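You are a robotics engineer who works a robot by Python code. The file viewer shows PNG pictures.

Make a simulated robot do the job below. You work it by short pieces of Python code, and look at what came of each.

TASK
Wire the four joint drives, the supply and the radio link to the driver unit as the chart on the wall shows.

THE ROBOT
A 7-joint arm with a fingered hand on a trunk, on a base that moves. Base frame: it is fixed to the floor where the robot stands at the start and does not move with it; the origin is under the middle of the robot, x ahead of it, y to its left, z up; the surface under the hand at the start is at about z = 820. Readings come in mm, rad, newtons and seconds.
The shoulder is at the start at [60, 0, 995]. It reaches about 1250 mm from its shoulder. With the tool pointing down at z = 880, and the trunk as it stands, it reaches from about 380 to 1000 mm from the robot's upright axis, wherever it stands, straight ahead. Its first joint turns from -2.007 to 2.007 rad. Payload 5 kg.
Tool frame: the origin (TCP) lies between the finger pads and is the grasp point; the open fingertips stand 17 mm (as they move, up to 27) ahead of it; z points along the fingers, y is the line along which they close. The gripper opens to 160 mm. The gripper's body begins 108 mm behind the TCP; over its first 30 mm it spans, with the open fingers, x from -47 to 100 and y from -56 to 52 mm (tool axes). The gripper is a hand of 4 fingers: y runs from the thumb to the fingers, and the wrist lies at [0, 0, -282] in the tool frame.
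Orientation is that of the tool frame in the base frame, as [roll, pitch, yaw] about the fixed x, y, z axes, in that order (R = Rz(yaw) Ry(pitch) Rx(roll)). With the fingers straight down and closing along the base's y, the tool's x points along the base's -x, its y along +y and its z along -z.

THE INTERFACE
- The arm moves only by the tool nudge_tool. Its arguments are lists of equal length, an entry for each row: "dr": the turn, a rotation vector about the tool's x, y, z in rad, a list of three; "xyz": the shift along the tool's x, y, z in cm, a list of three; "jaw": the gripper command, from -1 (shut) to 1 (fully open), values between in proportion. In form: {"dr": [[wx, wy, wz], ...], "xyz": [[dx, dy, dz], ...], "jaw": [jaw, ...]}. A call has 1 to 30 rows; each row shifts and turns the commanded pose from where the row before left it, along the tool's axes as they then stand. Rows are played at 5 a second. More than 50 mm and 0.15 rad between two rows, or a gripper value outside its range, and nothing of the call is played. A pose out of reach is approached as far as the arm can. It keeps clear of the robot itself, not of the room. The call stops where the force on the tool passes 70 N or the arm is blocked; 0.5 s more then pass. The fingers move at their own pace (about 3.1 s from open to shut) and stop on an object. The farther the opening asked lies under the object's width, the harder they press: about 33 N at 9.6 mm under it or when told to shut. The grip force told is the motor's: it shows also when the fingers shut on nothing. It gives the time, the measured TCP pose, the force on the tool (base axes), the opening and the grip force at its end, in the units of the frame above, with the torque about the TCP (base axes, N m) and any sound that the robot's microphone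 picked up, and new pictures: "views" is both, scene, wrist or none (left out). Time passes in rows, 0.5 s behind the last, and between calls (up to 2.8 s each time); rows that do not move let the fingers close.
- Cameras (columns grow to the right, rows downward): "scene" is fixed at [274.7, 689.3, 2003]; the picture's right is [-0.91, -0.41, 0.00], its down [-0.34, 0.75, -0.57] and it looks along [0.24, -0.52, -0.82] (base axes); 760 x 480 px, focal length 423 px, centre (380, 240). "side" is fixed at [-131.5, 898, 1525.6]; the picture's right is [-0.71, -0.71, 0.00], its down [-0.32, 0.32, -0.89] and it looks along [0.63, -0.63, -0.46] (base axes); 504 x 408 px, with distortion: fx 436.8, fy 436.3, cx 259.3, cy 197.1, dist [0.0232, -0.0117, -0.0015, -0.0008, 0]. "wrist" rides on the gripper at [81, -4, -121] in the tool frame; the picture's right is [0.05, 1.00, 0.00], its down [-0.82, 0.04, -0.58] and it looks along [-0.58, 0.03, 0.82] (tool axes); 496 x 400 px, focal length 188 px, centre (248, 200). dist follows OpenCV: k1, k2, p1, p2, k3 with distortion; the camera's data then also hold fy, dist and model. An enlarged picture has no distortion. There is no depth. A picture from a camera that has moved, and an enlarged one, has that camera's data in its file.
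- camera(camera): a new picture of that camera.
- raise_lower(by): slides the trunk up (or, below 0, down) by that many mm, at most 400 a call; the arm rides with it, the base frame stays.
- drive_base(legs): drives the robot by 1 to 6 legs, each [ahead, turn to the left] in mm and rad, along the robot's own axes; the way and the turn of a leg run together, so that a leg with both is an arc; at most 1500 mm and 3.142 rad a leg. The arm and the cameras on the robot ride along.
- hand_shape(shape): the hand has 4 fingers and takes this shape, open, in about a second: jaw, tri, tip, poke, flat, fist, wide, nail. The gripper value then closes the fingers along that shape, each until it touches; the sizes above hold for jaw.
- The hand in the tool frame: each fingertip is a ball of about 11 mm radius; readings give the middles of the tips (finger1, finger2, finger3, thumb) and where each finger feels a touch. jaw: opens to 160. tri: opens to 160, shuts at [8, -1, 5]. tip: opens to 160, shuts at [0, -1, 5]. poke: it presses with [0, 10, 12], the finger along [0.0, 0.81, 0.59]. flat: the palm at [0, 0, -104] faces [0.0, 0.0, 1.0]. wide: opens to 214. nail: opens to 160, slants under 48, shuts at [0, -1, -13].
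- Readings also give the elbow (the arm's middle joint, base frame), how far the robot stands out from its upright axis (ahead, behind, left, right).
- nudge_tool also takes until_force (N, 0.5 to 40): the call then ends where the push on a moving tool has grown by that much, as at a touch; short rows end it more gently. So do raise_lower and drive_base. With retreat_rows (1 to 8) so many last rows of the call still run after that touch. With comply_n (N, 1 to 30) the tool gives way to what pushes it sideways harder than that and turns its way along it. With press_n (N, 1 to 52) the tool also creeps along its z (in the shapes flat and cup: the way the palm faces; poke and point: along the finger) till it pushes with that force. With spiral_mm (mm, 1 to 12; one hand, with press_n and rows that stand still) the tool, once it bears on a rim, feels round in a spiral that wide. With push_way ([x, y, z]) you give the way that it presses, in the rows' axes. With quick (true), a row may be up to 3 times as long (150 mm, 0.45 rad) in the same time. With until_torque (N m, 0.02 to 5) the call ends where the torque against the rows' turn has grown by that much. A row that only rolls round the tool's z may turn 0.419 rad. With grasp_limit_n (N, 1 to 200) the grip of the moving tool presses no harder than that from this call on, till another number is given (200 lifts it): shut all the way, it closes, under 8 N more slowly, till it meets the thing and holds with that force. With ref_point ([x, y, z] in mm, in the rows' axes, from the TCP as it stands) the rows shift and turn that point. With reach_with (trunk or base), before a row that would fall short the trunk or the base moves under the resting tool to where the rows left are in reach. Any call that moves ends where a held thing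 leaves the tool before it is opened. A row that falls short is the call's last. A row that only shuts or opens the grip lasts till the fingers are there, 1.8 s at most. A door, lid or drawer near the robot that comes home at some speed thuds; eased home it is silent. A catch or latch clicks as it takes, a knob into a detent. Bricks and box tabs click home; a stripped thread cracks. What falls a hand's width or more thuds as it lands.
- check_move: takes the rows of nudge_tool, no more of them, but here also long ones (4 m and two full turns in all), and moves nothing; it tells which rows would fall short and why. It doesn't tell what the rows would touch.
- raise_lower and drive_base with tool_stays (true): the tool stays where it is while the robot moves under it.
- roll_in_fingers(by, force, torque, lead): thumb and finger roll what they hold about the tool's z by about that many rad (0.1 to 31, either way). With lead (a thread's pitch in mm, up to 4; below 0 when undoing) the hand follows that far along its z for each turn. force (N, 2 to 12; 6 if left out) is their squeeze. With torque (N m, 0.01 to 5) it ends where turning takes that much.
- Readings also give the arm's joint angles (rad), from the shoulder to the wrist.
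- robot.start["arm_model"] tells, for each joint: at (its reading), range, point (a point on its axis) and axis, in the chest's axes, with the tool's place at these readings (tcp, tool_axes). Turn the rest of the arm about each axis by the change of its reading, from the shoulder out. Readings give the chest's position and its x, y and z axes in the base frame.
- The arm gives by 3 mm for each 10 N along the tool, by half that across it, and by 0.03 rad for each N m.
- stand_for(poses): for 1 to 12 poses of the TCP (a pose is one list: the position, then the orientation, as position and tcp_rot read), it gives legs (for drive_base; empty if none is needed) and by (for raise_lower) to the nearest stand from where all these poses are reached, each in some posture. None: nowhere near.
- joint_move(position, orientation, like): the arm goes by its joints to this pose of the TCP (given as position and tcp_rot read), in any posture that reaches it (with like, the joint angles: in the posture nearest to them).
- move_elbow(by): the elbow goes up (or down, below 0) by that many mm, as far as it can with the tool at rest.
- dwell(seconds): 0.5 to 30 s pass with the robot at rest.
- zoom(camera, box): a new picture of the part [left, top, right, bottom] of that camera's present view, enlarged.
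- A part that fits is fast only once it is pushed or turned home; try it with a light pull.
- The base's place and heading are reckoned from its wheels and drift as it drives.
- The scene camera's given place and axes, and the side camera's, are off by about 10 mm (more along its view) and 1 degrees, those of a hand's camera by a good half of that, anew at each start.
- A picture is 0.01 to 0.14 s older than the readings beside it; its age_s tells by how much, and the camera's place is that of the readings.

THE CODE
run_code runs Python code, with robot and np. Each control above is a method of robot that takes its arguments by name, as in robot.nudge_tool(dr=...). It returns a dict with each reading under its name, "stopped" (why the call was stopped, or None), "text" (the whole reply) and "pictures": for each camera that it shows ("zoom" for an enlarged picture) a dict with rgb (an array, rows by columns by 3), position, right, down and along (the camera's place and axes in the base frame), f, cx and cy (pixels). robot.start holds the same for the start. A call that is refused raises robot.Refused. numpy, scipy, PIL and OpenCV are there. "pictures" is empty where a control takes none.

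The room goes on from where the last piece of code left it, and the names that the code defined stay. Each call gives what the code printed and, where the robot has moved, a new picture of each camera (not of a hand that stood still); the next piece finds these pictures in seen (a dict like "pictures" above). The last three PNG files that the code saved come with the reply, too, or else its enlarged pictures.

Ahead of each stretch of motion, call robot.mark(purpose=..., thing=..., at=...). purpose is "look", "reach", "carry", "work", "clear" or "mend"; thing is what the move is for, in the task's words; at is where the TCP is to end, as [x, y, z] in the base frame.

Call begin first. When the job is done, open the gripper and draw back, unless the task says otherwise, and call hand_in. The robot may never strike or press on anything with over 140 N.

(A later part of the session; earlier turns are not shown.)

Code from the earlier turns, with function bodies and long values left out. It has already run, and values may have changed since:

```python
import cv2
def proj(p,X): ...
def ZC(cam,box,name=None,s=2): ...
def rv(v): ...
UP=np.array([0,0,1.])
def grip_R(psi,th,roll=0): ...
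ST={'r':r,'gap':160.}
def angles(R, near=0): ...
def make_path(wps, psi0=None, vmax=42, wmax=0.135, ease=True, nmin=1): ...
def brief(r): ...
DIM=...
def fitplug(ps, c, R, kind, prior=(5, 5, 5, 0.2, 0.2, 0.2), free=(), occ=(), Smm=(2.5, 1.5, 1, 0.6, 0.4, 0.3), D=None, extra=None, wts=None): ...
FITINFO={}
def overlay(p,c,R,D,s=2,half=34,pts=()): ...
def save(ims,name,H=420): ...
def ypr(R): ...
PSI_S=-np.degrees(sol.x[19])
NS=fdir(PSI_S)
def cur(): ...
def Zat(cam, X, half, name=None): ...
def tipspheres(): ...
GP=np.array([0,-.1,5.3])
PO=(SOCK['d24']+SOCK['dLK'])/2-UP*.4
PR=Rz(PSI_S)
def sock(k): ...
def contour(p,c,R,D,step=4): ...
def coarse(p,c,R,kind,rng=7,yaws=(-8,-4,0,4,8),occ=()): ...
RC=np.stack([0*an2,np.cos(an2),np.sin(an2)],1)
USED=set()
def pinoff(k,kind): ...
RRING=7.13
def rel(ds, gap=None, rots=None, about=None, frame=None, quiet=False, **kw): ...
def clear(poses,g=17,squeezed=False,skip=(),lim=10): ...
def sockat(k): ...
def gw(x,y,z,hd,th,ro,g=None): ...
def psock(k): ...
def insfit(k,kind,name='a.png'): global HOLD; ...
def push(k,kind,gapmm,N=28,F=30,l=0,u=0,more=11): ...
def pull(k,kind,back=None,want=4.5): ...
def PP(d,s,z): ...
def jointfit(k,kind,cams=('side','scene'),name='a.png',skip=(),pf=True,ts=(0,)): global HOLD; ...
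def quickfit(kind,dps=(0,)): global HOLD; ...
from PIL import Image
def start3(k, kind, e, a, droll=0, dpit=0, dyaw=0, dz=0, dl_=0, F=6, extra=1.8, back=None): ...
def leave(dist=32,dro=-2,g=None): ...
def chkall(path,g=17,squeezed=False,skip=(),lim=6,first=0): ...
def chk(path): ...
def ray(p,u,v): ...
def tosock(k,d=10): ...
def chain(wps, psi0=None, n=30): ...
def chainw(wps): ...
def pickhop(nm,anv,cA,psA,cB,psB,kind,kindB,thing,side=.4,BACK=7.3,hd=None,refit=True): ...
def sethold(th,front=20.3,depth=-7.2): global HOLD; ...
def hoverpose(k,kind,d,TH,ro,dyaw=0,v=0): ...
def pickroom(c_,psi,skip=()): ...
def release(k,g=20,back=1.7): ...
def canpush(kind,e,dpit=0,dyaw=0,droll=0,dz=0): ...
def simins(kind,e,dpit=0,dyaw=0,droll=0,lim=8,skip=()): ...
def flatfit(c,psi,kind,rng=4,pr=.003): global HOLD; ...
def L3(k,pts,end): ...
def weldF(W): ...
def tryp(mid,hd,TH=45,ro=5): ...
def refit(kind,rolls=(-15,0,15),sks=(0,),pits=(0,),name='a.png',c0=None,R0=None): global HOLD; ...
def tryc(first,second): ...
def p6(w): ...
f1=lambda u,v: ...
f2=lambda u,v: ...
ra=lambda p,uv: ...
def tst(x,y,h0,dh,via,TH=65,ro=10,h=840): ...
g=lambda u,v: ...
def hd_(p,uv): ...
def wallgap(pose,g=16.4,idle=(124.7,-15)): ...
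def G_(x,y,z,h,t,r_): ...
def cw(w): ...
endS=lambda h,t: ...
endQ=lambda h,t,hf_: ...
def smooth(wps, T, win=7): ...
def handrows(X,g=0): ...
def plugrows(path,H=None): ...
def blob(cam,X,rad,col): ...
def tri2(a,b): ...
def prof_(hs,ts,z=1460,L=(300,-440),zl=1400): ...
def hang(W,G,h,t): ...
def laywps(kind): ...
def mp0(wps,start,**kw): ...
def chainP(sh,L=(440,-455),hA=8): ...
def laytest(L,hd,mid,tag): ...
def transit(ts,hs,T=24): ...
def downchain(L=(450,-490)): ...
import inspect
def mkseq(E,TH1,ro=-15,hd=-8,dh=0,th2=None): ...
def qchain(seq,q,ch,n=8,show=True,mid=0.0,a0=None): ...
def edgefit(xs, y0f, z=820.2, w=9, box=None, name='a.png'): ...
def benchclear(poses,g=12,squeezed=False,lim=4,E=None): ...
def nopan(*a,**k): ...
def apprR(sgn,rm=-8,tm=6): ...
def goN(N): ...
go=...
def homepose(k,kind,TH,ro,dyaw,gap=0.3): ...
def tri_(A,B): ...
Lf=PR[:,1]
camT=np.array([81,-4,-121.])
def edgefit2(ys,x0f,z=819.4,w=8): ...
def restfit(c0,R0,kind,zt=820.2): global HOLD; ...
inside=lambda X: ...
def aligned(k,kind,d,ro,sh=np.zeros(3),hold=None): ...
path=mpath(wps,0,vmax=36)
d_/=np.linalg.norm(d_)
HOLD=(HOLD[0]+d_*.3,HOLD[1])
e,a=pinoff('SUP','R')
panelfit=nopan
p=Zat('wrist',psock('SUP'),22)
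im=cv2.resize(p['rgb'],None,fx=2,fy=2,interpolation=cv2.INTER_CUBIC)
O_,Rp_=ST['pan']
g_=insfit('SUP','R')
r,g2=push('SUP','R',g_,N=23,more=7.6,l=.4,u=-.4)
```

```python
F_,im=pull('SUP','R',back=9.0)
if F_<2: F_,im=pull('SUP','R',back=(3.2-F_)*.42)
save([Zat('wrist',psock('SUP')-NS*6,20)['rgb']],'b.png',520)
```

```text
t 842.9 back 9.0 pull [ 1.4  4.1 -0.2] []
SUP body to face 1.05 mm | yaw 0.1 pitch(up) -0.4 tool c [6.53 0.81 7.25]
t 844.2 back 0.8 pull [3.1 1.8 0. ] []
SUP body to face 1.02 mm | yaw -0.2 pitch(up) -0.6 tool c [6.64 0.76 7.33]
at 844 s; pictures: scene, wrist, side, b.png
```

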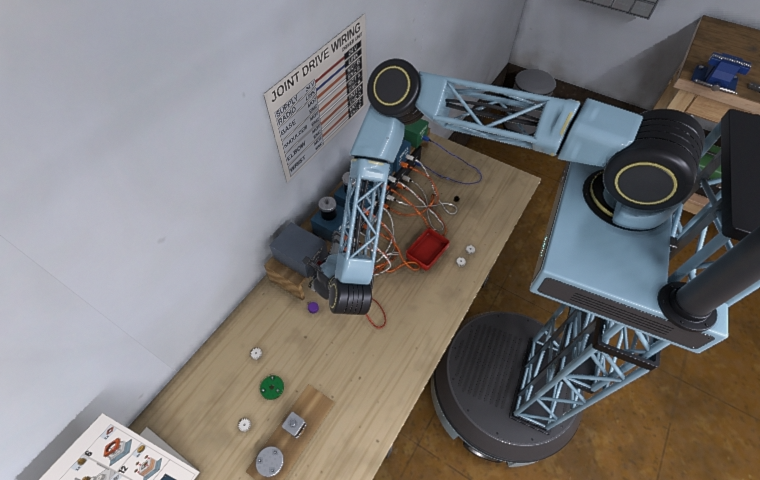

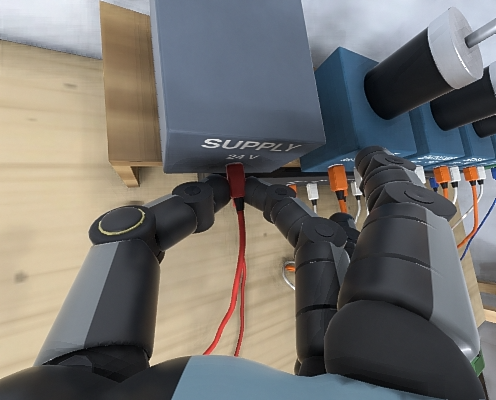

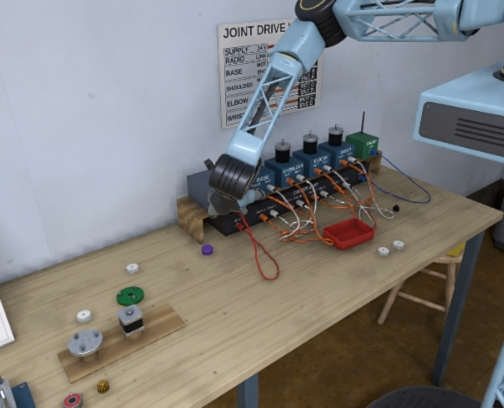

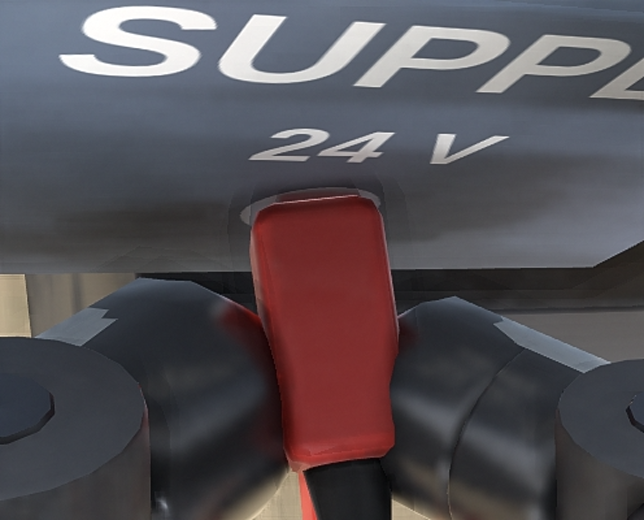

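```python
ST['unroll']=0; ST['gopen']=19
r=release('SUP',g=19,back=1.5); USED.add('SUP'); ST['cmd']=cur(); brief(r)
KIND={k:('R' if k in('SUP','d24') else 'B' if k in ('RAD','dLK') else 'O' if (k[0]=='d' and k[1]=='M') or (k[0]!='d' and k[1]=='M') else 'W') for k in USED}; print(KIND)
def gapfit(k,cams=('scene','side'),rolls=(0,-15,-28)):
    global contour
    kind=KIND[k]; S=sock(k); ps=[Zat(c_,S-NS*14,22) for c_ in cams]; D=dict(DIM[kind]); D['lp']=D['rp']+.1; keep=contour
    def cont2(p,c,R,D,step=4):
        C=keep(p,c,R,D,step); return C[C[:,0]!=1]
    def ex(c,R):
        t=((S-c)@NS)/(R[:,0]@NS); x=PR.T@(c+R[:,0]*t-S); return x[1:]/.12
    contour=cont2; best=None
    try:
        for rl in rolls:
            R0=PR@rv(np.radians([rl,0,0])); cc,RR,_=fitplug(ps,S-NS*13.3,R0,kind,prior=(2,2,2,.2,.02,.02),Smm=(1.8,1.3,.9,.7,.6),extra=ex,D=D)
            sc_=sum((wg*np.exp(-(np.abs(((C[:,4:6]-E)*C[:,6:8]).sum(1))/sc/.3)**2)).sum() for p,C,E,wg,sc in FITINFO['obs'])
            if best is None or sc_>best[0]: best=(sc_,cc,RR,[int((o[3]>.2).sum()) for o in FITINFO['obs']])
        _,cc,RR,n=best; ims=[]
        for p in ps:
            s=4; I=cv2.resize(p['rgb'],None,fx=s,fy=s,interpolation=cv2.INTER_CUBIC)
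            for X in cont2(p,cc,RR,D,step=4)[:,4:6]: cv2.circle(I,(int(X[0]*s),int(X[1]*s)),1,(0,255,0),-1)
            for X in proj(p,S+RC[::4]@PR.T*RRING): cv2.circle(I,(int(X[0]*s),int(X[1]*s)),1,(255,0,255),-1)
            u,v=(proj(p,S)*s).astype(int); J=np.zeros((230,300,3),np.uint8); K_=I[max(0,v-80):v+150,max(0,u-60):u+240]; J[:K_.shape[0],:K_.shape[1]]=K_; cv2.putText(J,k,(4,18),0,.6,(0,255,0),2); ims.append(J)
    finally: contour=keep
    gap=(S-cc-RR[:,0]*13)@NS; print(k,kind,'gap %.2f'%gap,(ypr(RR)-[PSI_S,0,0]).round(1),n); return gap,ims,RR
GP_={}; rows=[]
for k in ('WM','WE','EM','EE','RAD','dLK'):
    g1,ims,RR=gapfit(k); GP_[k]=(g1,RR); rows.append(np.vstack(ims))
Image.fromarray(np.hstack(rows)).save('a.png')
```

```text
t 846.1 P [679.7 184.2 939.4] ang [-18.3  44.8  22.6] F [-0.5, -0.1, -0.1] T [0.0, 0.02, -0.01] gap 19.4 grip 0.2 stop None
    mean force: [-0.26, 0.1, 0.13]
    fingertips: [[29.8, 125.3, -14.6], [0.1, 20.5, 7.0], [-29.7, 121.4, -11.8], [0.4, -22.1, 4.3]]
    joint angles: [0.126, 1.583, 0.848, 1.829, 0.852, -1.616, 0.545]
    elbow: [551.7, -30.8, 1423.3]
    joints allow a turn about the tool's z of: [1.571, -3.84]
{'WE': 'W', 'dLK': 'B', 'dMB': 'O', 'RAD': 'B', 'dEC': 'W', 'dEB': 'W', 'EM': 'O', 'EE': 'W', 'dMA': 'O', 'd24': 'R', 'SUP': 'R', 'SE': 'W', 'dED': 'W', 'SM': 'O', 'dMD': 'O', 'BE': 'W', 'BM': 'O', 'WM': 'O', 'dEA': 'W', 'dMC': 'O'}
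WM O gap 1.20 [  1.3   1.7 -25. ] [61, 62]
WE W gap -0.37 [ -0.3   0.7 -36.8] [64, 64]
EM O gap 0.35 [ -0.6   1.4 -24.3] [41, 62]
EE W gap -0.83 [  0.3  -0.3 -30.5] [65, 66]
RAD B gap 0.71 [ 0.3 -0.4 -4. ] [63, 62]
dLK B gap 0.86 [  0.2   1.9 -12. ] [62, 63]
at 846 s; pictures: scene, wrist, side, a.png
```

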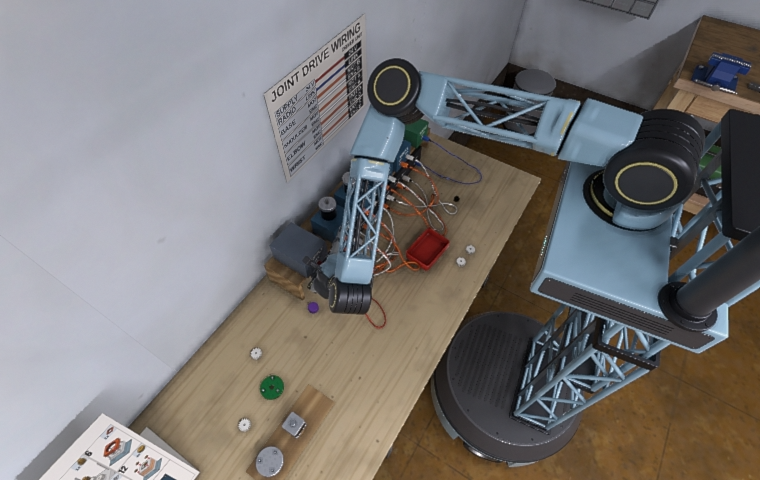

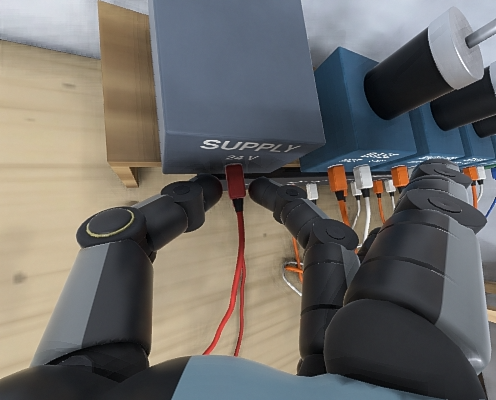

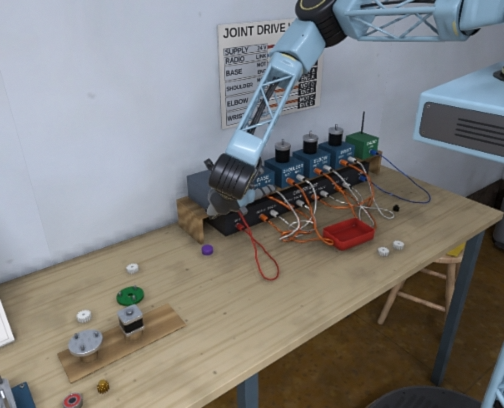

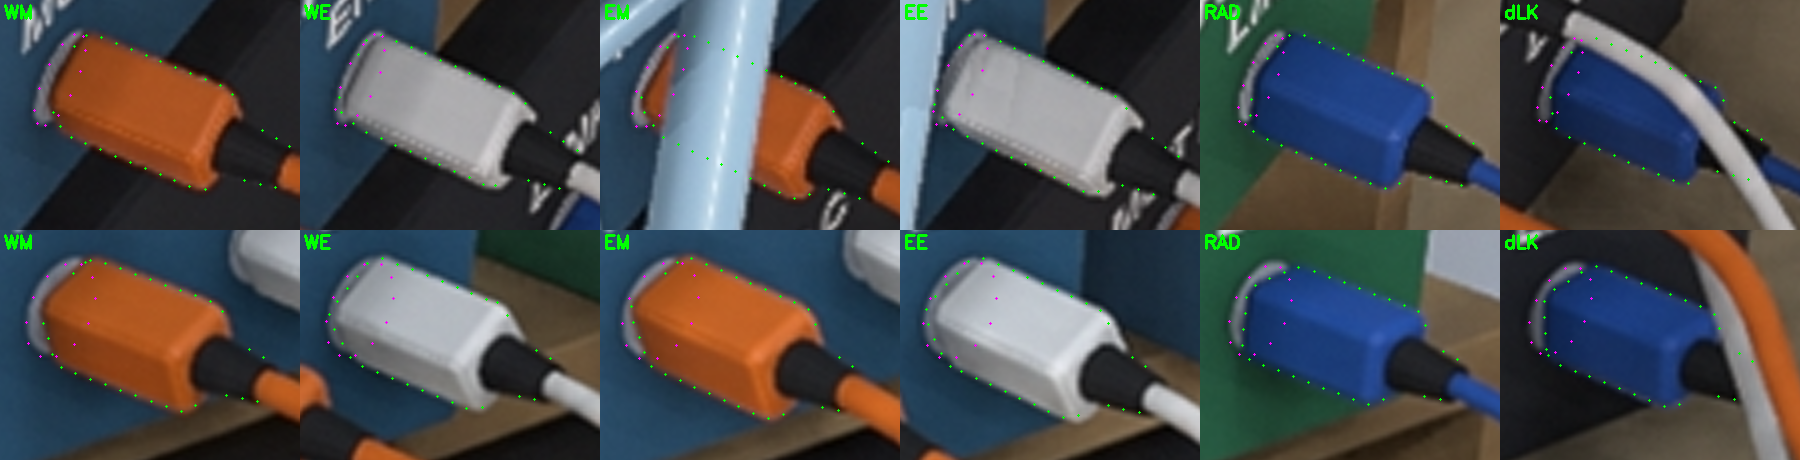

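```python
rows=[]
for k in ('dMD','dED','dMC','dEC','dMB','dEB'):
    g1,ims,RR=gapfit(k); GP_[k]=(g1,RR); rows.append(np.vstack(ims))
Image.fromarray(np.hstack(rows)).save('a.png')
rows=[]
for k in ('dMA','dEA','SM','SE','d24'):
    g1,ims,RR=gapfit(k,cams=('side',)); rows.append(np.vstack(ims))
Image.fromarray(np.hstack(rows)).save('b.png')
```

```text
dMD O gap 0.96 [ -0.7   0.9 -21.8] [60, 56]
dED W gap 1.30 [-0.3  0.6 -6.9] [62, 59]
dMC O gap 0.89 [ -0.8  -0.5 -18.6] [44, 60]
dEC W gap -0.57 [  1.2   0.5 -17.5] [63, 65]
dMB O gap 0.57 [  0.6   1.4 -15.4] [43, 54]
dEB W gap -0.51 [  0.    0.  -15.4] [34, 67]
dMA O gap 0.94 [ -0.9  -1.8 -14.8] [65]
dEA W gap -1.46 [ 0.4 -0.9 -0.7] [67]
SM O gap 0.73 [ -0.9  -1.2 -26. ] [65]
SE W gap -1.39 [ 1.2 -1.1 -5.5] [69]
d24 R gap -0.09 [-1.6  0.1 -9.3] [69]
at 846 s; pictures: a.png, b.png
```

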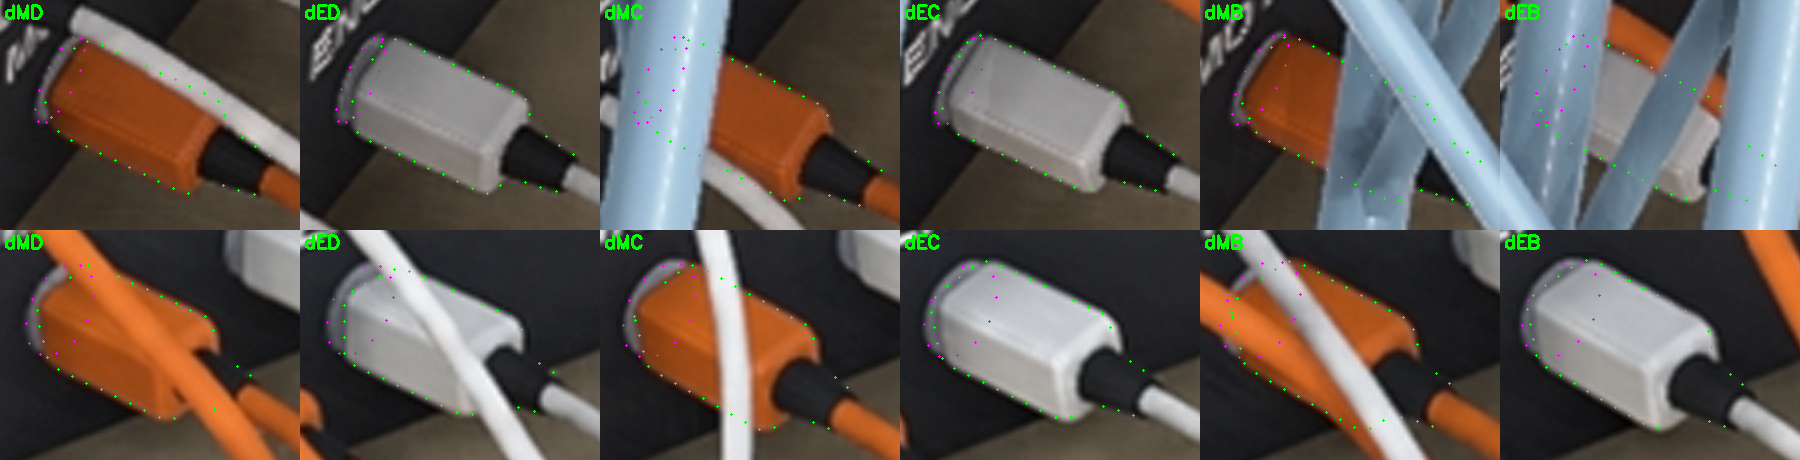

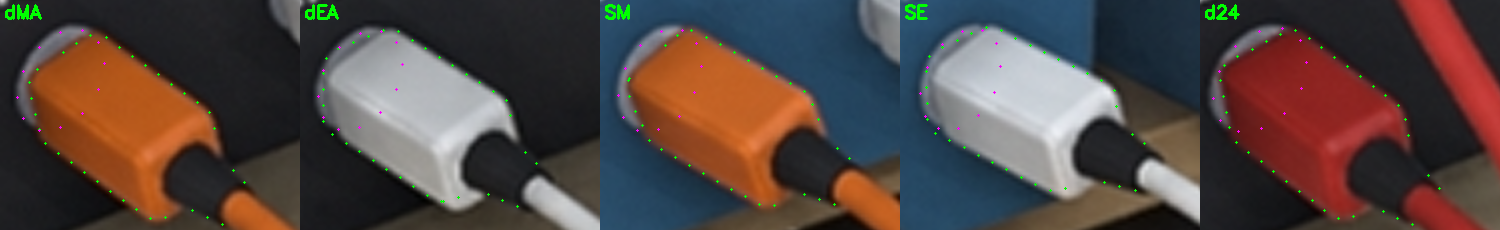

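```python
from scipy.ndimage import map_coordinates
def bootgap(k,cam,show=None):
    S=sock(k); p=Zat(cam,S-NS*20,20); I=p['rgb'].astype(float); V=I.max(2); c=S-NS*26.4
    ang=np.radians(np.arange(0,360,6)); Cc=(np.outer(np.cos(ang),PR[:,1])+np.outer(np.sin(ang),PR[:,2]))*4.4
    u0=proj(p,c); ax=proj(p,c+NS)-u0; sc=np.linalg.norm(ax); ax/=sc; U=proj(p,c+Cc)-u0; T=np.roll(U,-1,0)-np.roll(U,1,0); N=np.stack([T[:,1],-T[:,0]],1); N/=np.linalg.norm(N,axis=1)[:,None]; N*=np.sign((N*U).sum(1))[:,None]
    m=N@ax>.15; U,N=U[m],N[m]; o=np.zeros(2); ts=np.arange(-3.2,3.21,.1)
    for it in range(4):
        X=u0+o+U[:,None]+N[:,None]*ts[None,:,None]; v=map_coordinates(V,[X[...,1]-.5,X[...,0]-.5],order=3)
        lo=v[:,:8].mean(1); hi=v[:,-8:].mean(1); fr=((v-lo[:,None])/(hi-lo+1e-6)[:,None]).clip(0,1); d=ts[-1]-fr.sum(1)*.1+.05; w=((hi-lo>28)&(lo<62))*1.
        if w.sum()<8: return None
        for _ in range(3):
            s=np.linalg.lstsq(N*w[:,None],d*w,rcond=None)[0]; w=w*(np.abs(N@s-d)<.7)
        o=o+s
    if w.sum()<8: return None
    dr=ray(p,*(u0+o)); t=np.linalg.lstsq(np.stack([-NS,-dr],1),p['position']-S,rcond=None)[0]
    return t[0]-26,int(w.sum()),float(np.linalg.norm(S-NS*t[0]-p['position']-dr*t[1]))
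order=['SUP','BM','BE','SM','SE','EM','EE','WM','WE','RAD','d24','dMA','dEA','dMB','dEB','dMC','dEC','dMD','dED','dLK']
def allgaps(ks=order):
    out={}
    for k in ks:
        a=[bootgap(k,c_) for c_ in ('scene','side')]; out[k]=a; print('%-4s'%k,' | '.join('      --      ' if x is None else '%5.2f n%2d e%.1f'%x for x in a))
    return out
B1=allgaps()
```

```text
SUP        --       |       --      
BM         --       |       --      
BE   -0.26 n10 e0.3 |       --      
SM    0.70 n11 e0.1 |  1.09 n28 e0.5
SE    0.43 n29 e0.1 |  0.49 n28 e0.1
EM    0.01 n27 e0.6 | -0.13 n28 e0.8
EE    0.56 n29 e0.1 |  0.82 n28 e0.2
WM    0.96 n27 e1.6 |  1.78 n28 e1.4
WE    0.02 n29 e0.2 |  0.04 n28 e0.5
RAD   0.72 n29 e0.3 |  1.04 n28 e0.1
d24        --       | -0.95 n28 e0.5
dMA        --       |  1.44 n28 e1.0
dEA        --       |  0.06 n28 e0.0
dMB        --       | -0.26 n16 e0.8
dEB        --       |  0.14 n28 e0.1
dMC   0.65 n29 e0.5 |  0.97 n29 e0.4
dEC   0.36 n28 e1.0 |  0.76 n28 e0.9
dMD   0.58 n29 e0.2 |       --      
dED   0.95 n29 e0.2 |  1.09 n15 e0.4
dLK   0.57 n12 e1.0 |  0.43 n29 e0.9
at 846 s; pictures: 2920_zoom.png, 2921_zoom.png, 2922_zoom.png
```

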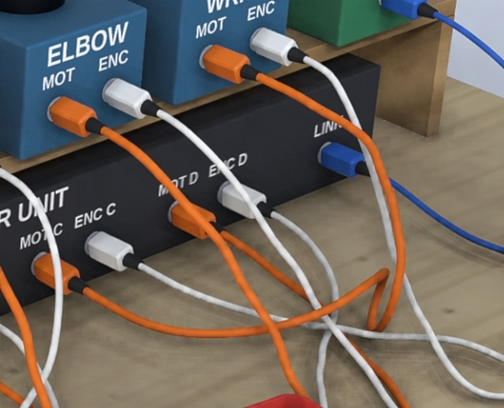

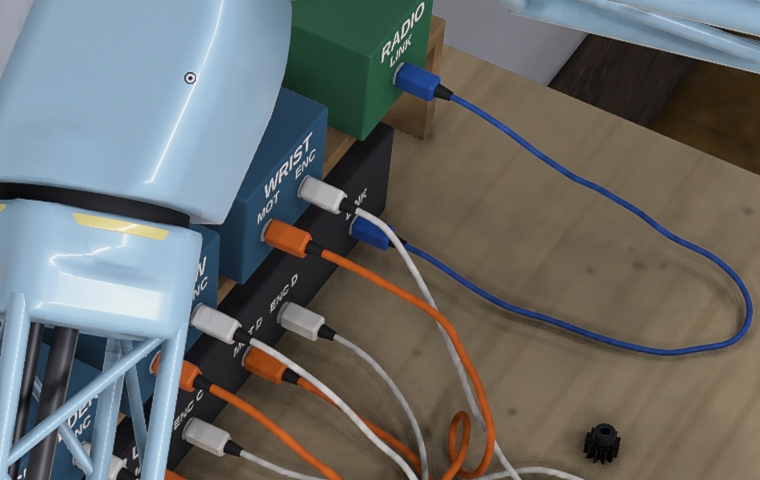

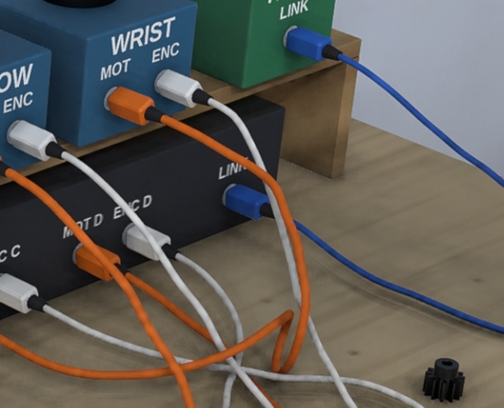

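```python
src=inspect.getsource(bootgap).replace('def bootgap','def bootray').replace("    dr=ray(p,*(u0+o));","    return p,u0+o,int(w.sum())\n    dr=ray(p,*(u0+o));"); exec(src)
def tri3(ks,rep=2):
    out={}
    for k in ks:
        v=[]
        for i in range(rep):
            a=[bootray(k,c_) for c_ in ('scene','side')]
            if any(x is None for x in a): continue
            X,e_=tri2(a[0][:2],a[1][:2]); d=PR.T@(X-sock(k)); v.append([-d[0]-26,d[1],d[2],e_,min(a[0][2],a[1][2])])
        if v: out[k]=np.mean(v,0); print('%-4s out %.2f left %.2f up %.2f  miss %.2f n %d'%(k,*out[k]))
    return out
T1=tri3(['SM','SE','EM','EE','WM','WE','RAD','dMC','dEC','dED','dLK'])
Image.fromarray(np.zeros((8,8,3),np.uint8)).save('a.png')
```

```text
SM   out 0.26 left -0.52 up -0.98  miss 0.10 n 11
SE   out 0.44 left -0.08 up 0.08  miss 0.04 n 28
EM   out 0.29 left 0.02 up 0.98  miss 0.01 n 27
EE   out 0.53 left -0.28 up -0.03  miss 0.15 n 28
WM   out 0.76 left -1.76 up 0.52  miss 0.15 n 27
WE   out 0.26 left 0.16 up 0.59  miss 0.17 n 28
RAD  out 0.53 left -0.69 up -0.22  miss 0.05 n 28
dMC  out 0.56 left -0.01 up -0.62  miss 0.26 n 29
dEC  out 0.30 left -0.96 up 0.36  miss 0.05 n 28
dED  out 1.08 left -0.07 up 0.35  miss 0.19 n 15
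dLK  out 0.56 left -0.45 up 0.82  miss 0.31 n 12
at 846 s; pictures: a.png
```

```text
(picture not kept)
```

```python
ST['pan']=(PO+PR@np.array([-.5,-3.7,0]),PR)
GW=psock('WM')-NS*19.8-UP*.3; RW=grip_R(PSI_S-2,53,27); PW=GW-RW@GP; P0,R0=cur(); a0=angles(R0)
hvW=(PW-RW[:,2]*27,PSI_S-2,53,27,19)
wps=[leave(24,0,19),(P0-R0[:,2]*52-NS*8-Lf*14,a0[0]+1,46,23,19),gw(*(PP(72,20,988)),PSI_S-4,49,25,19),(PW-RW[:,2]*62+UP*10+Lf*26,PSI_S-2,52,27,19),(PW-RW[:,2]*42+UP*2+Lf*3,PSI_S-2,53,27,19),hvW]
print(PP(72,20,988)); path=make_path(wps); chkall(path,g=19,lim=10); print(chk(path)); seq=wps+[(PW,PSI_S-2,53,27,19),(PW+NS*8,PSI_S-2,53,27,5)]; print(cw(seq))
ch=np.array(ST['r']['chest position']); q=np.array(ST['r']['joint angles']); print(qchain(seq,q,ch,show=False).round(2))
Pn=PW+Lf*3.7; print(clear([(Pn,RW)],g=19,lim=6),clear([(Pn,RW)],g=10,squeezed=True,lim=6))
```

```text
[589.4562 -99.1023 988.    ]
15 rows {'SUP/tnail': 8.4, 'SUP/ftip': -0.5, 'SUP/ttip': -0.4, 'SUPboot/ftip': 4.2, 'SUPboot/ttip': 5.6, 'supply/tnail': 2.1, 'supply/ttip': 4.7, 'WMboot/ttip': 8.4} {}
every row is in reach
every row is in reach
[[   0.11    1.57    0.87    1.86    0.87   -1.65    0.56    0.    552.16  -23.22 1431.52]
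 [   0.11    1.55    0.87    1.94    0.87   -1.7     0.6     0.    552.71  -21.56 1441.97]
 [   0.53    1.35    0.49    2.34    0.39   -1.55    0.69    0.    490.94 -230.55 1533.32]
 [   0.69    1.29    0.26    2.32    0.05   -1.45    0.72    0.    438.92 -303.45 1556.32]
 [   0.71    1.32    0.23    2.25   -0.01   -1.4     0.74    0.    431.52 -315.98 1544.73]
 [   0.72    1.33    0.22    2.21   -0.02   -1.37    0.74    0.    431.84 -317.1  1538.96]
 [   0.71    1.35    0.22    2.14   -0.02   -1.33    0.74    0.    434.22 -316.32 1530.17]
 [   0.71    1.34    0.23    2.13   -0.01   -1.31    0.74    0.    435.53 -314.42 1531.56]]
{'WE/ftip': 4.1, 'WM/ftip': 0.2, 'WM/ttip': -0.0, 'WMboot/ftip': 5.3, 'WMboot/ttip': 5.2, 'module/tnail': 4.3} {'WM/ftip': -3.9, 'WM/ttip': -4.3, 'WMboot/ftip': 1.4, 'WMboot/ttip': 1.0, 'module/tnail': 4.4}
at 846 s; pictures: scene, wrist, side
```

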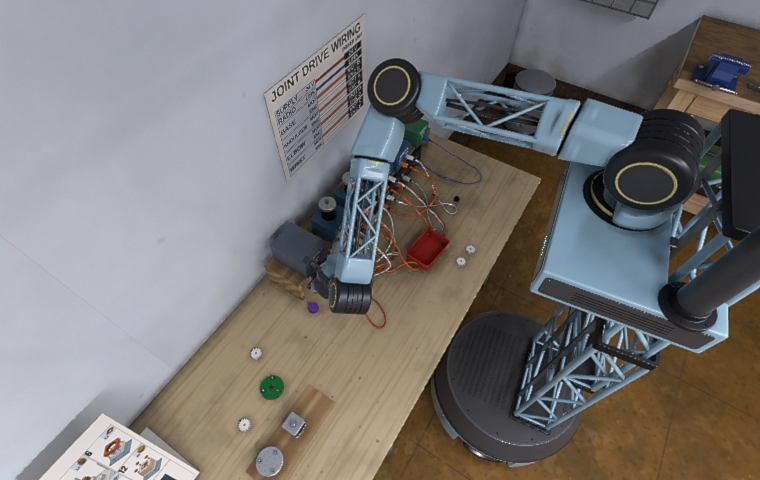

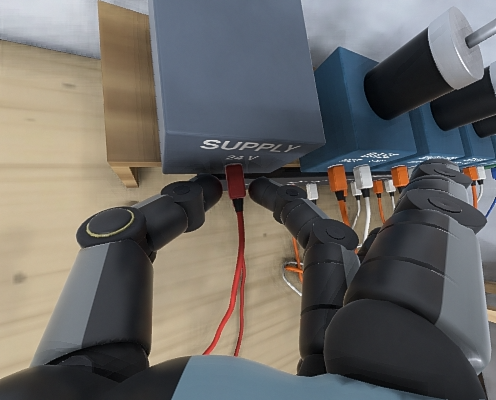

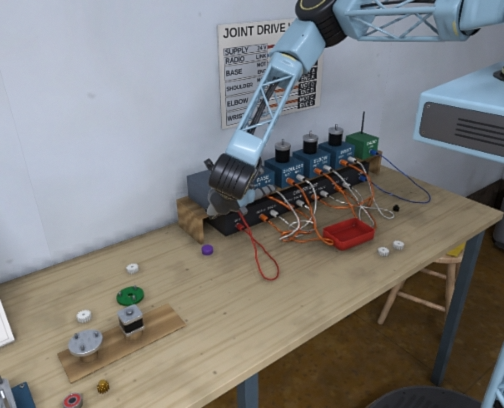

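```python
robot.mark(purpose='reach',thing='orange plug in WRIST MOT',at=PW.round().tolist())
r=go(path,grasp_limit_n=23)
ims=[Zat('wrist',psock(k)-NS*14,26)['rgb'] for k in ('WM','WE','dED')]; save(ims,'a.png',480)
T2_=tri3(['SUP','BM','BE','SM','SE','d24','dMA','dEA','dMB','dEB'])
```

```text
15 rows: every row is in reach
t 850.2 P [ 591.1 -272.4  954.8] ang [-9.7 52.8 27.1] F [-0.3, -0.4, 0.5] T [0.0, -0.03, -0.02] gap 19.0 grip 0.0 stop None
    fingertips: [[29.8, 125.3, -14.6], [0.1, 20.5, 7.0], [-29.7, 121.4, -11.8], [0.4, -22.1, 4.3]]
    joint angles: [0.696, 1.335, 0.208, 2.203, -0.009, -1.377, 0.756]
    elbow: [435.2, -310.5, 1541.2]
    joints allow a turn about the tool's z of: [2.618, -3.665]
    off aim [ 0.    1.28 -1.32] [-0.07  0.16 -0.2 ]
SUP  out 0.13 left -0.05 up 0.18  miss 0.07 n 28
BM   out 0.29 left -0.46 up -0.27  miss 0.03 n 28
BE   out 0.24 left 0.34 up 0.58  miss 0.08 n 28
SM   out 0.55 left -0.15 up -0.78  miss 0.04 n 28
SE   out 0.46 left -0.07 up 0.10  miss 0.05 n 28
d24  out 0.34 left 1.50 up 0.67  miss 0.39 n 9
dMA  out 0.71 left 0.20 up -1.26  miss 0.16 n 28
dEA  out 0.51 left 0.43 up 0.33  miss 0.07 n 15
dMB  out 0.20 left -0.12 up 0.96  miss 0.08 n 16
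dEB  out 0.23 left -0.05 up 0.16  miss 0.11 n 28
at 850 s; pictures: scene, wrist, side, a.png
```

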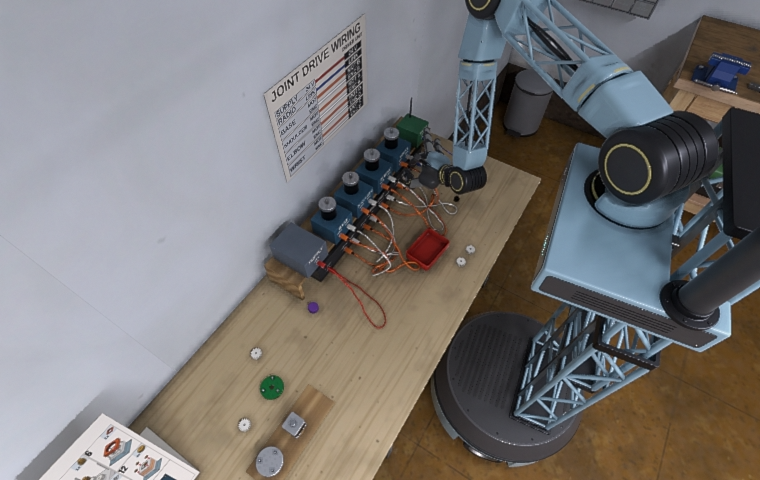

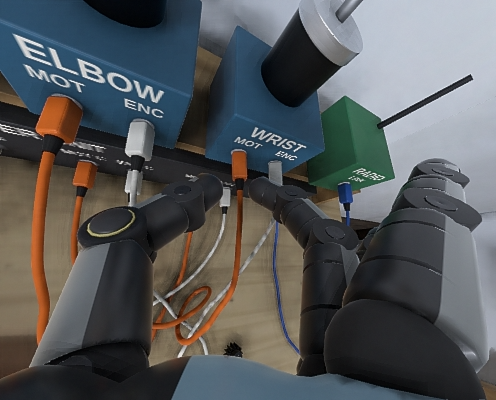

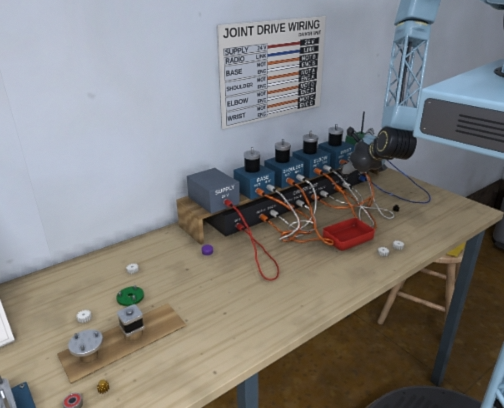

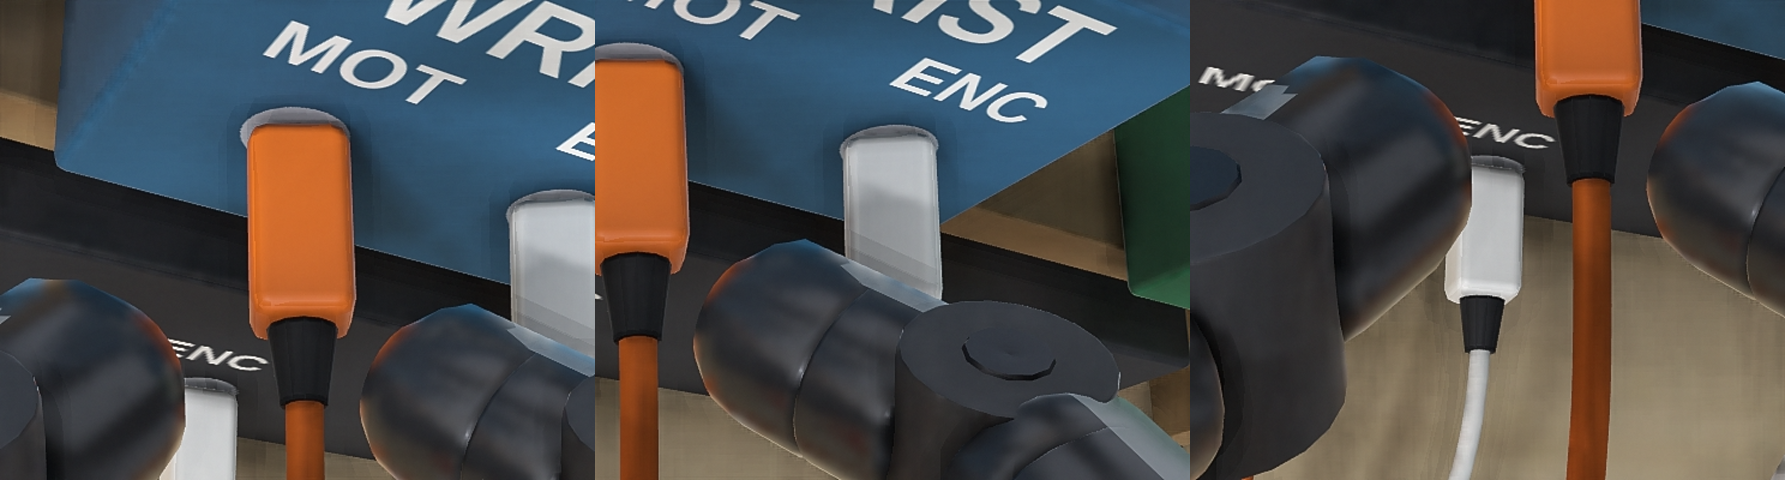

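```python
def seatedfit(k,roll,sh,out=.5):
    global contour
    kind=KIND[k]; c0=sock(k)+sh-NS*(13+out); p=Zat('wrist',c0,30); occ=tipspheres(); D=dict(DIM[kind]); D['lp']=D['rp']+.1; keep=contour
    def cont2(p,c,R,D,step=4):
        C=keep(p,c,R,D,step); return C[C[:,0]!=1]
    contour=cont2
    try:
        c1,R1=coarse(p,c0,PR@rv(np.radians([roll,0,0])),kind,rng=4,occ=occ,yaws=(-3,0,3))
        cc,RR,_=fitplug([p],c1,R1,kind,prior=(3,3,.5,.1,.02,.06),occ=occ,Smm=(1.2,.8,.5,.35),D=D); im=overlay(p,cc,RR,D)
    finally: contour=keep
    print(k,'centre off nominal (in,left,up)',(PR.T@(cc-sock(k))+[13,0,0]).round(2),(ypr(RR)-[PSI_S,0,0]).round(1)); return cc,RR,im
cW,RWp,im=seatedfit('WM',-26,PR@np.array([-.5,-3.7,0])); c2,R2,im2=seatedfit('EM',-24,PR@np.array([-.3,-3.7,0])); save([im,im2],'a.png',480)
Gt=cW-RWp[:,0]*6.3; print(Gt-GW, PR.T@(Gt-GW))
```

```text
WM centre off nominal (in,left,up) [-0.05 -4.27 -0.38] [  1.    2.3 -24.6]
EM centre off nominal (in,left,up) [ 0.29 -3.08  1.08] [  0.1   2.7 -24.1]
[ 0.8543 -0.8062  0.1734] [ 0.9562 -0.6823  0.1734]
at 850 s; pictures: a.png
```

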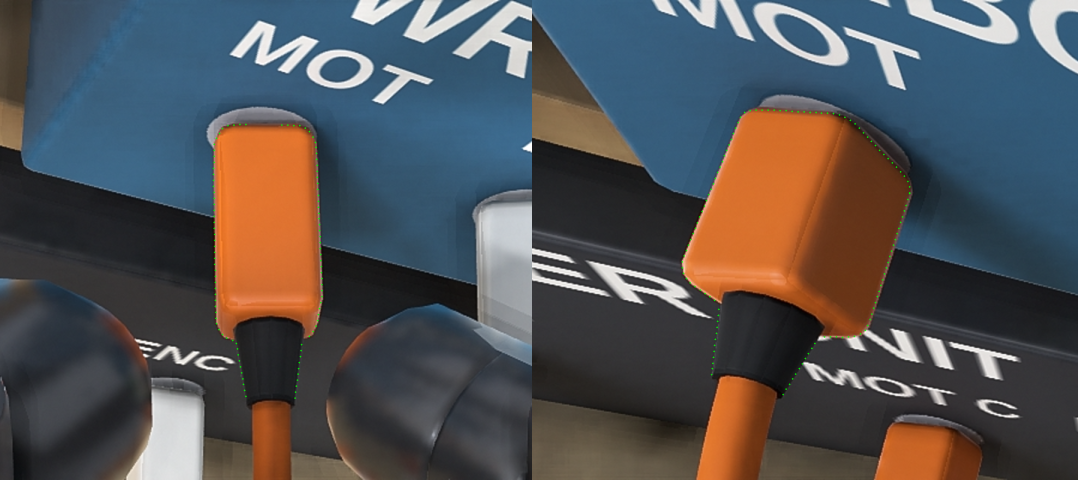

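```python
off=cur()[0]-ST['cmd'][0]; RW2=grip_R(PSI_S-1.5,53,26); Pt=Gt-NS*.6+Lf*.4-UP*.3-RW2@GP-off*.8
path=[(Pt-RW2[:,2]*d,RW2,g) for d,g in ((20,19),(10,19),(3,19),(0,19),(0,19),(0,0),(0,0))]
r=go(path,grasp_limit_n=20); print((PR.T@np.array(r['force'])).round(1))
save([Zat('wrist',psock('WM')-NS*10,22)['rgb']],'a.png',480)
```

```text
7 rows: every row is in reach
t 852.8 P [ 612.1 -287.   941. ] ang [-9.3 53.1 25.9] F [1.2, -1.7, 0.0] T [-0.02, -0.03, -0.01] gap 9.2 grip 19.9 stop None
    mean force: [0.07, -0.24, -0.15]
    fingertips: [[30.5, 109.3, -1.9], [0.4, 13.5, 5.7], [-29.9, 104.4, 0.1], [0.4, -15.8, 2.1]]
    touch: [-, [0.1, 6.3, 6.0], -, [-0.7, -7.1, 3.5]]
    joint angles: [0.703, 1.347, 0.202, 2.135, -0.042, -1.312, 0.771]
    elbow: [434.7, -313.0, 1533.9]
    joints allow a turn about the tool's z of: [2.443, -3.665]
    off aim [ 1.68  1.1  -0.86] [-0.04 -0.16  0.1 ]
[ 1.4 -1.5  0. ]
at 853 s; pictures: scene, wrist, side, a.png
```

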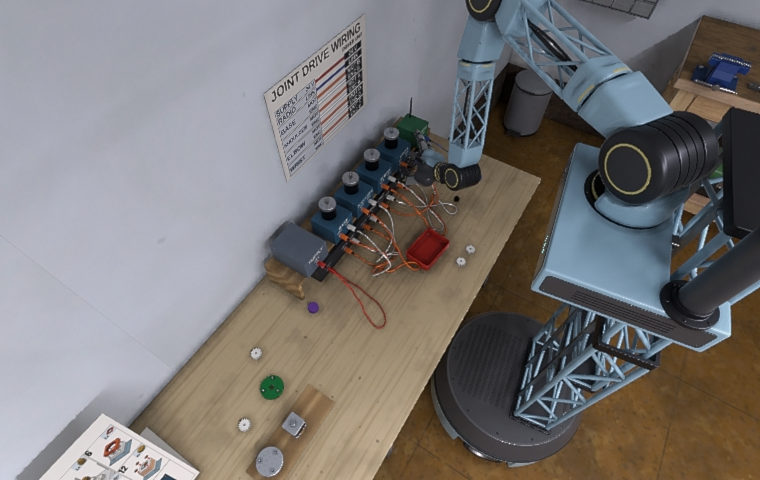

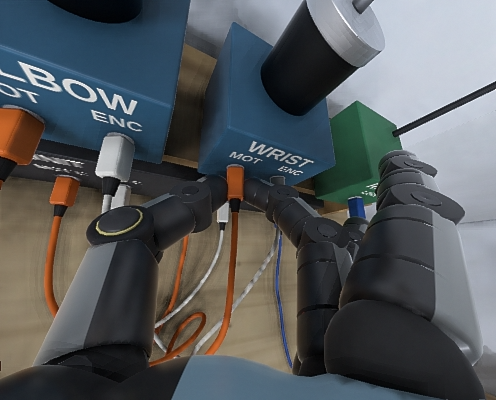

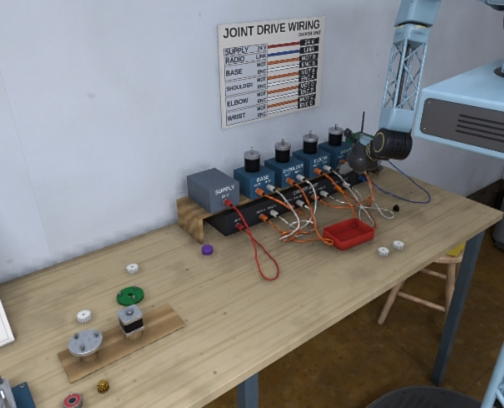

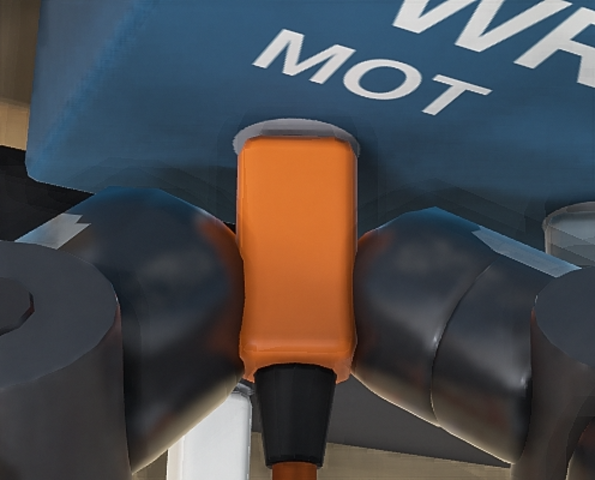

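```python
robot.mark(purpose='work',thing='orange plug in WRIST MOT: press home',at=sockat('WM'))
r=rel([[x,0,0] for x in (2.5,5,7.2,8.4)],until_force=24,grasp_limit_n=23)
save([Zat('wrist',psock('WM')-NS*10,22)['rgb']],'a.png',480)
```

```text
t 853.9 P [ 613.7 -285.9  940.2] ang [-9.  52.6 25.9] F [-12.3, 2.1, -1.1] T [0.03, 0.01, -0.04] gap 9.2 grip 23.4 stop None
    fingertips: [[30.4, 95.2, 3.9], [0.4, 13.5, 5.7], [-29.9, 102.9, 2.0], [0.4, -15.8, 2.1]]
    touch: [-, [0.0, 6.0, 5.1], -, [-0.2, -7.4, 4.3]]
    joint angles: [0.702, 1.344, 0.204, 2.131, -0.035, -1.299, 0.77]
    elbow: [436.4, -312.6, 1533.6]
    joints allow a turn about the tool's z of: [2.443, -3.665]
    F panel [-12.5   0.4  -1.1]
at 854 s; pictures: scene, wrist, side, a.png
```

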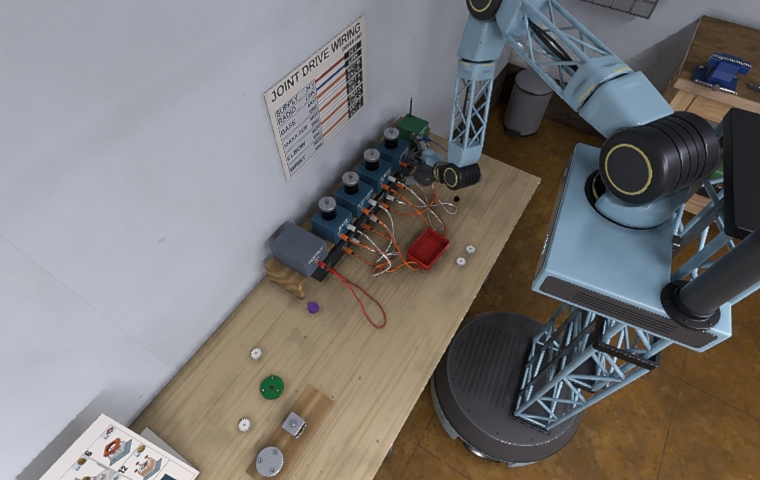

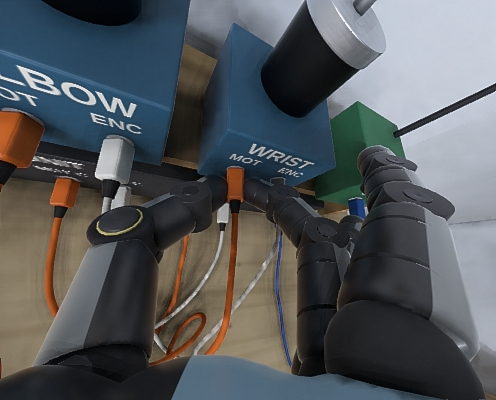

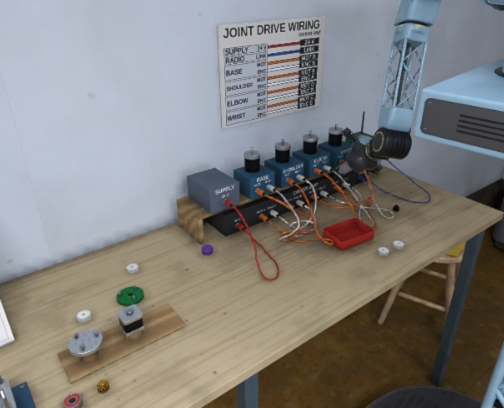

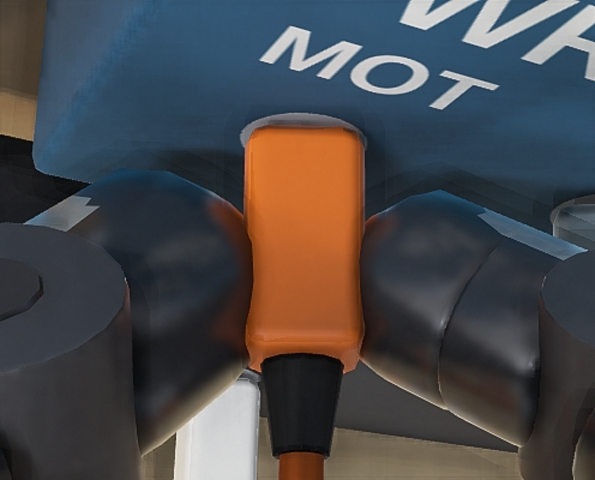

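```python
robot.mark(purpose='clear',thing='orange plug in WRIST MOT',at=(cur()[0]-cur()[1][:,2]*45).round().tolist())
r=rel([[-2.6,0,0],[-5.2,0,0],[-5.4,0,0],[-5.4,0,0],[-5.4,0,0]],gap=[0,0,0,19,19],quiet=True,grasp_limit_n=10); ST['cmd']=cur(); print(r['finger_gap'],r['force'])
path=make_path([leave(22,0,19),leave(48,-4,19)]); r=go(path)
ims=[Zat('wrist',psock(k)-NS*12,20)['rgb'] for k in ('WM','dED','dEC')]; save(ims,'a.png',480)
```

```text
18.1 [0.0, -0.4, -0.3]
t 857.1 P [ 579.1 -268.8  967.6] ang [-9.1 52.9 22. ] F [-0.5, -0.7, 0.2] T [0.01, -0.03, -0.01] gap 17.5 grip 0.1 stop None
    fingertips: [[29.0, 125.0, -15.2], [-0.9, 20.7, 6.8], [-29.9, 120.3, -11.0], [0.3, -22.1, 4.4]]
    joint angles: [0.754, 1.3, 0.216, 2.251, -0.094, -1.34, 0.803]
    elbow: [419.4, -331.8, 1555.9]
    joints allow a turn about the tool's z of: [2.618, -3.84]
    off aim [ 0.17 -1.01  0.92] [-0.01 -0.05  0.04]
at 857 s; pictures: scene, wrist, side, a.png
```

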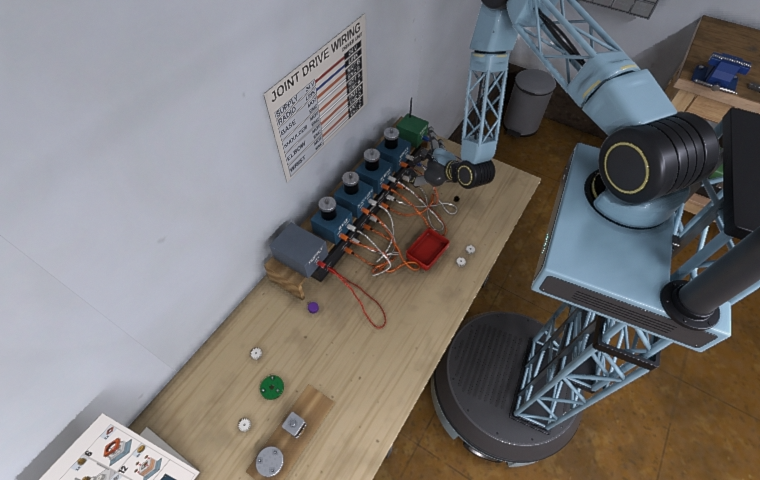

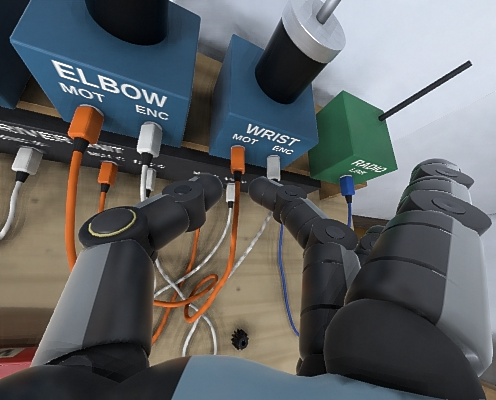

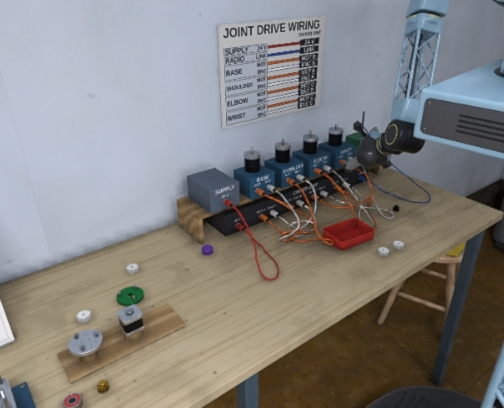

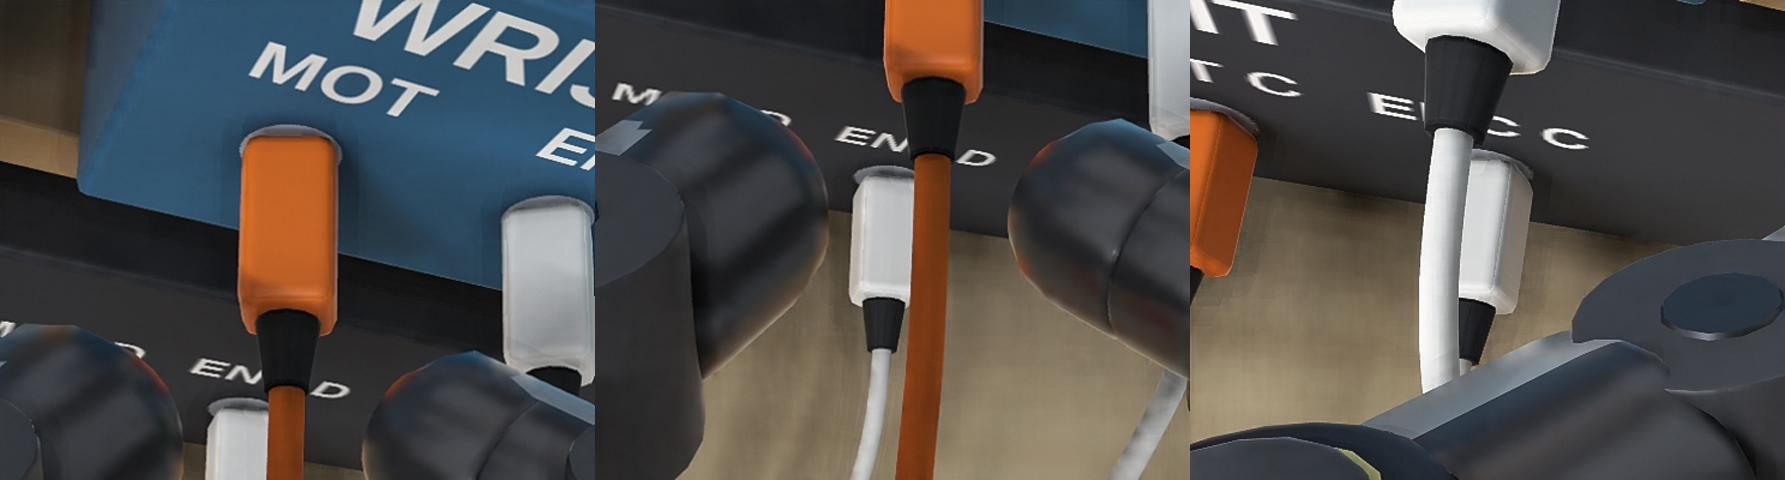

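```python
pS2=Zat('side',np.array([520,-320,870.]),125); Image.fromarray(pS2['rgb']).resize((1008,816),Image.BICUBIC).save('a.png')
pW2=ZC('wrist',[100,130,398,370]); Image.fromarray(pW2['rgb']).resize((992,800),Image.BICUBIC).save('b.png'); print(pW2['rgb'].shape,pS2['rgb'].shape)
```

```text
(400, 496, 3) (408, 504, 3)
at 857 s; pictures: a.png, b.png
```

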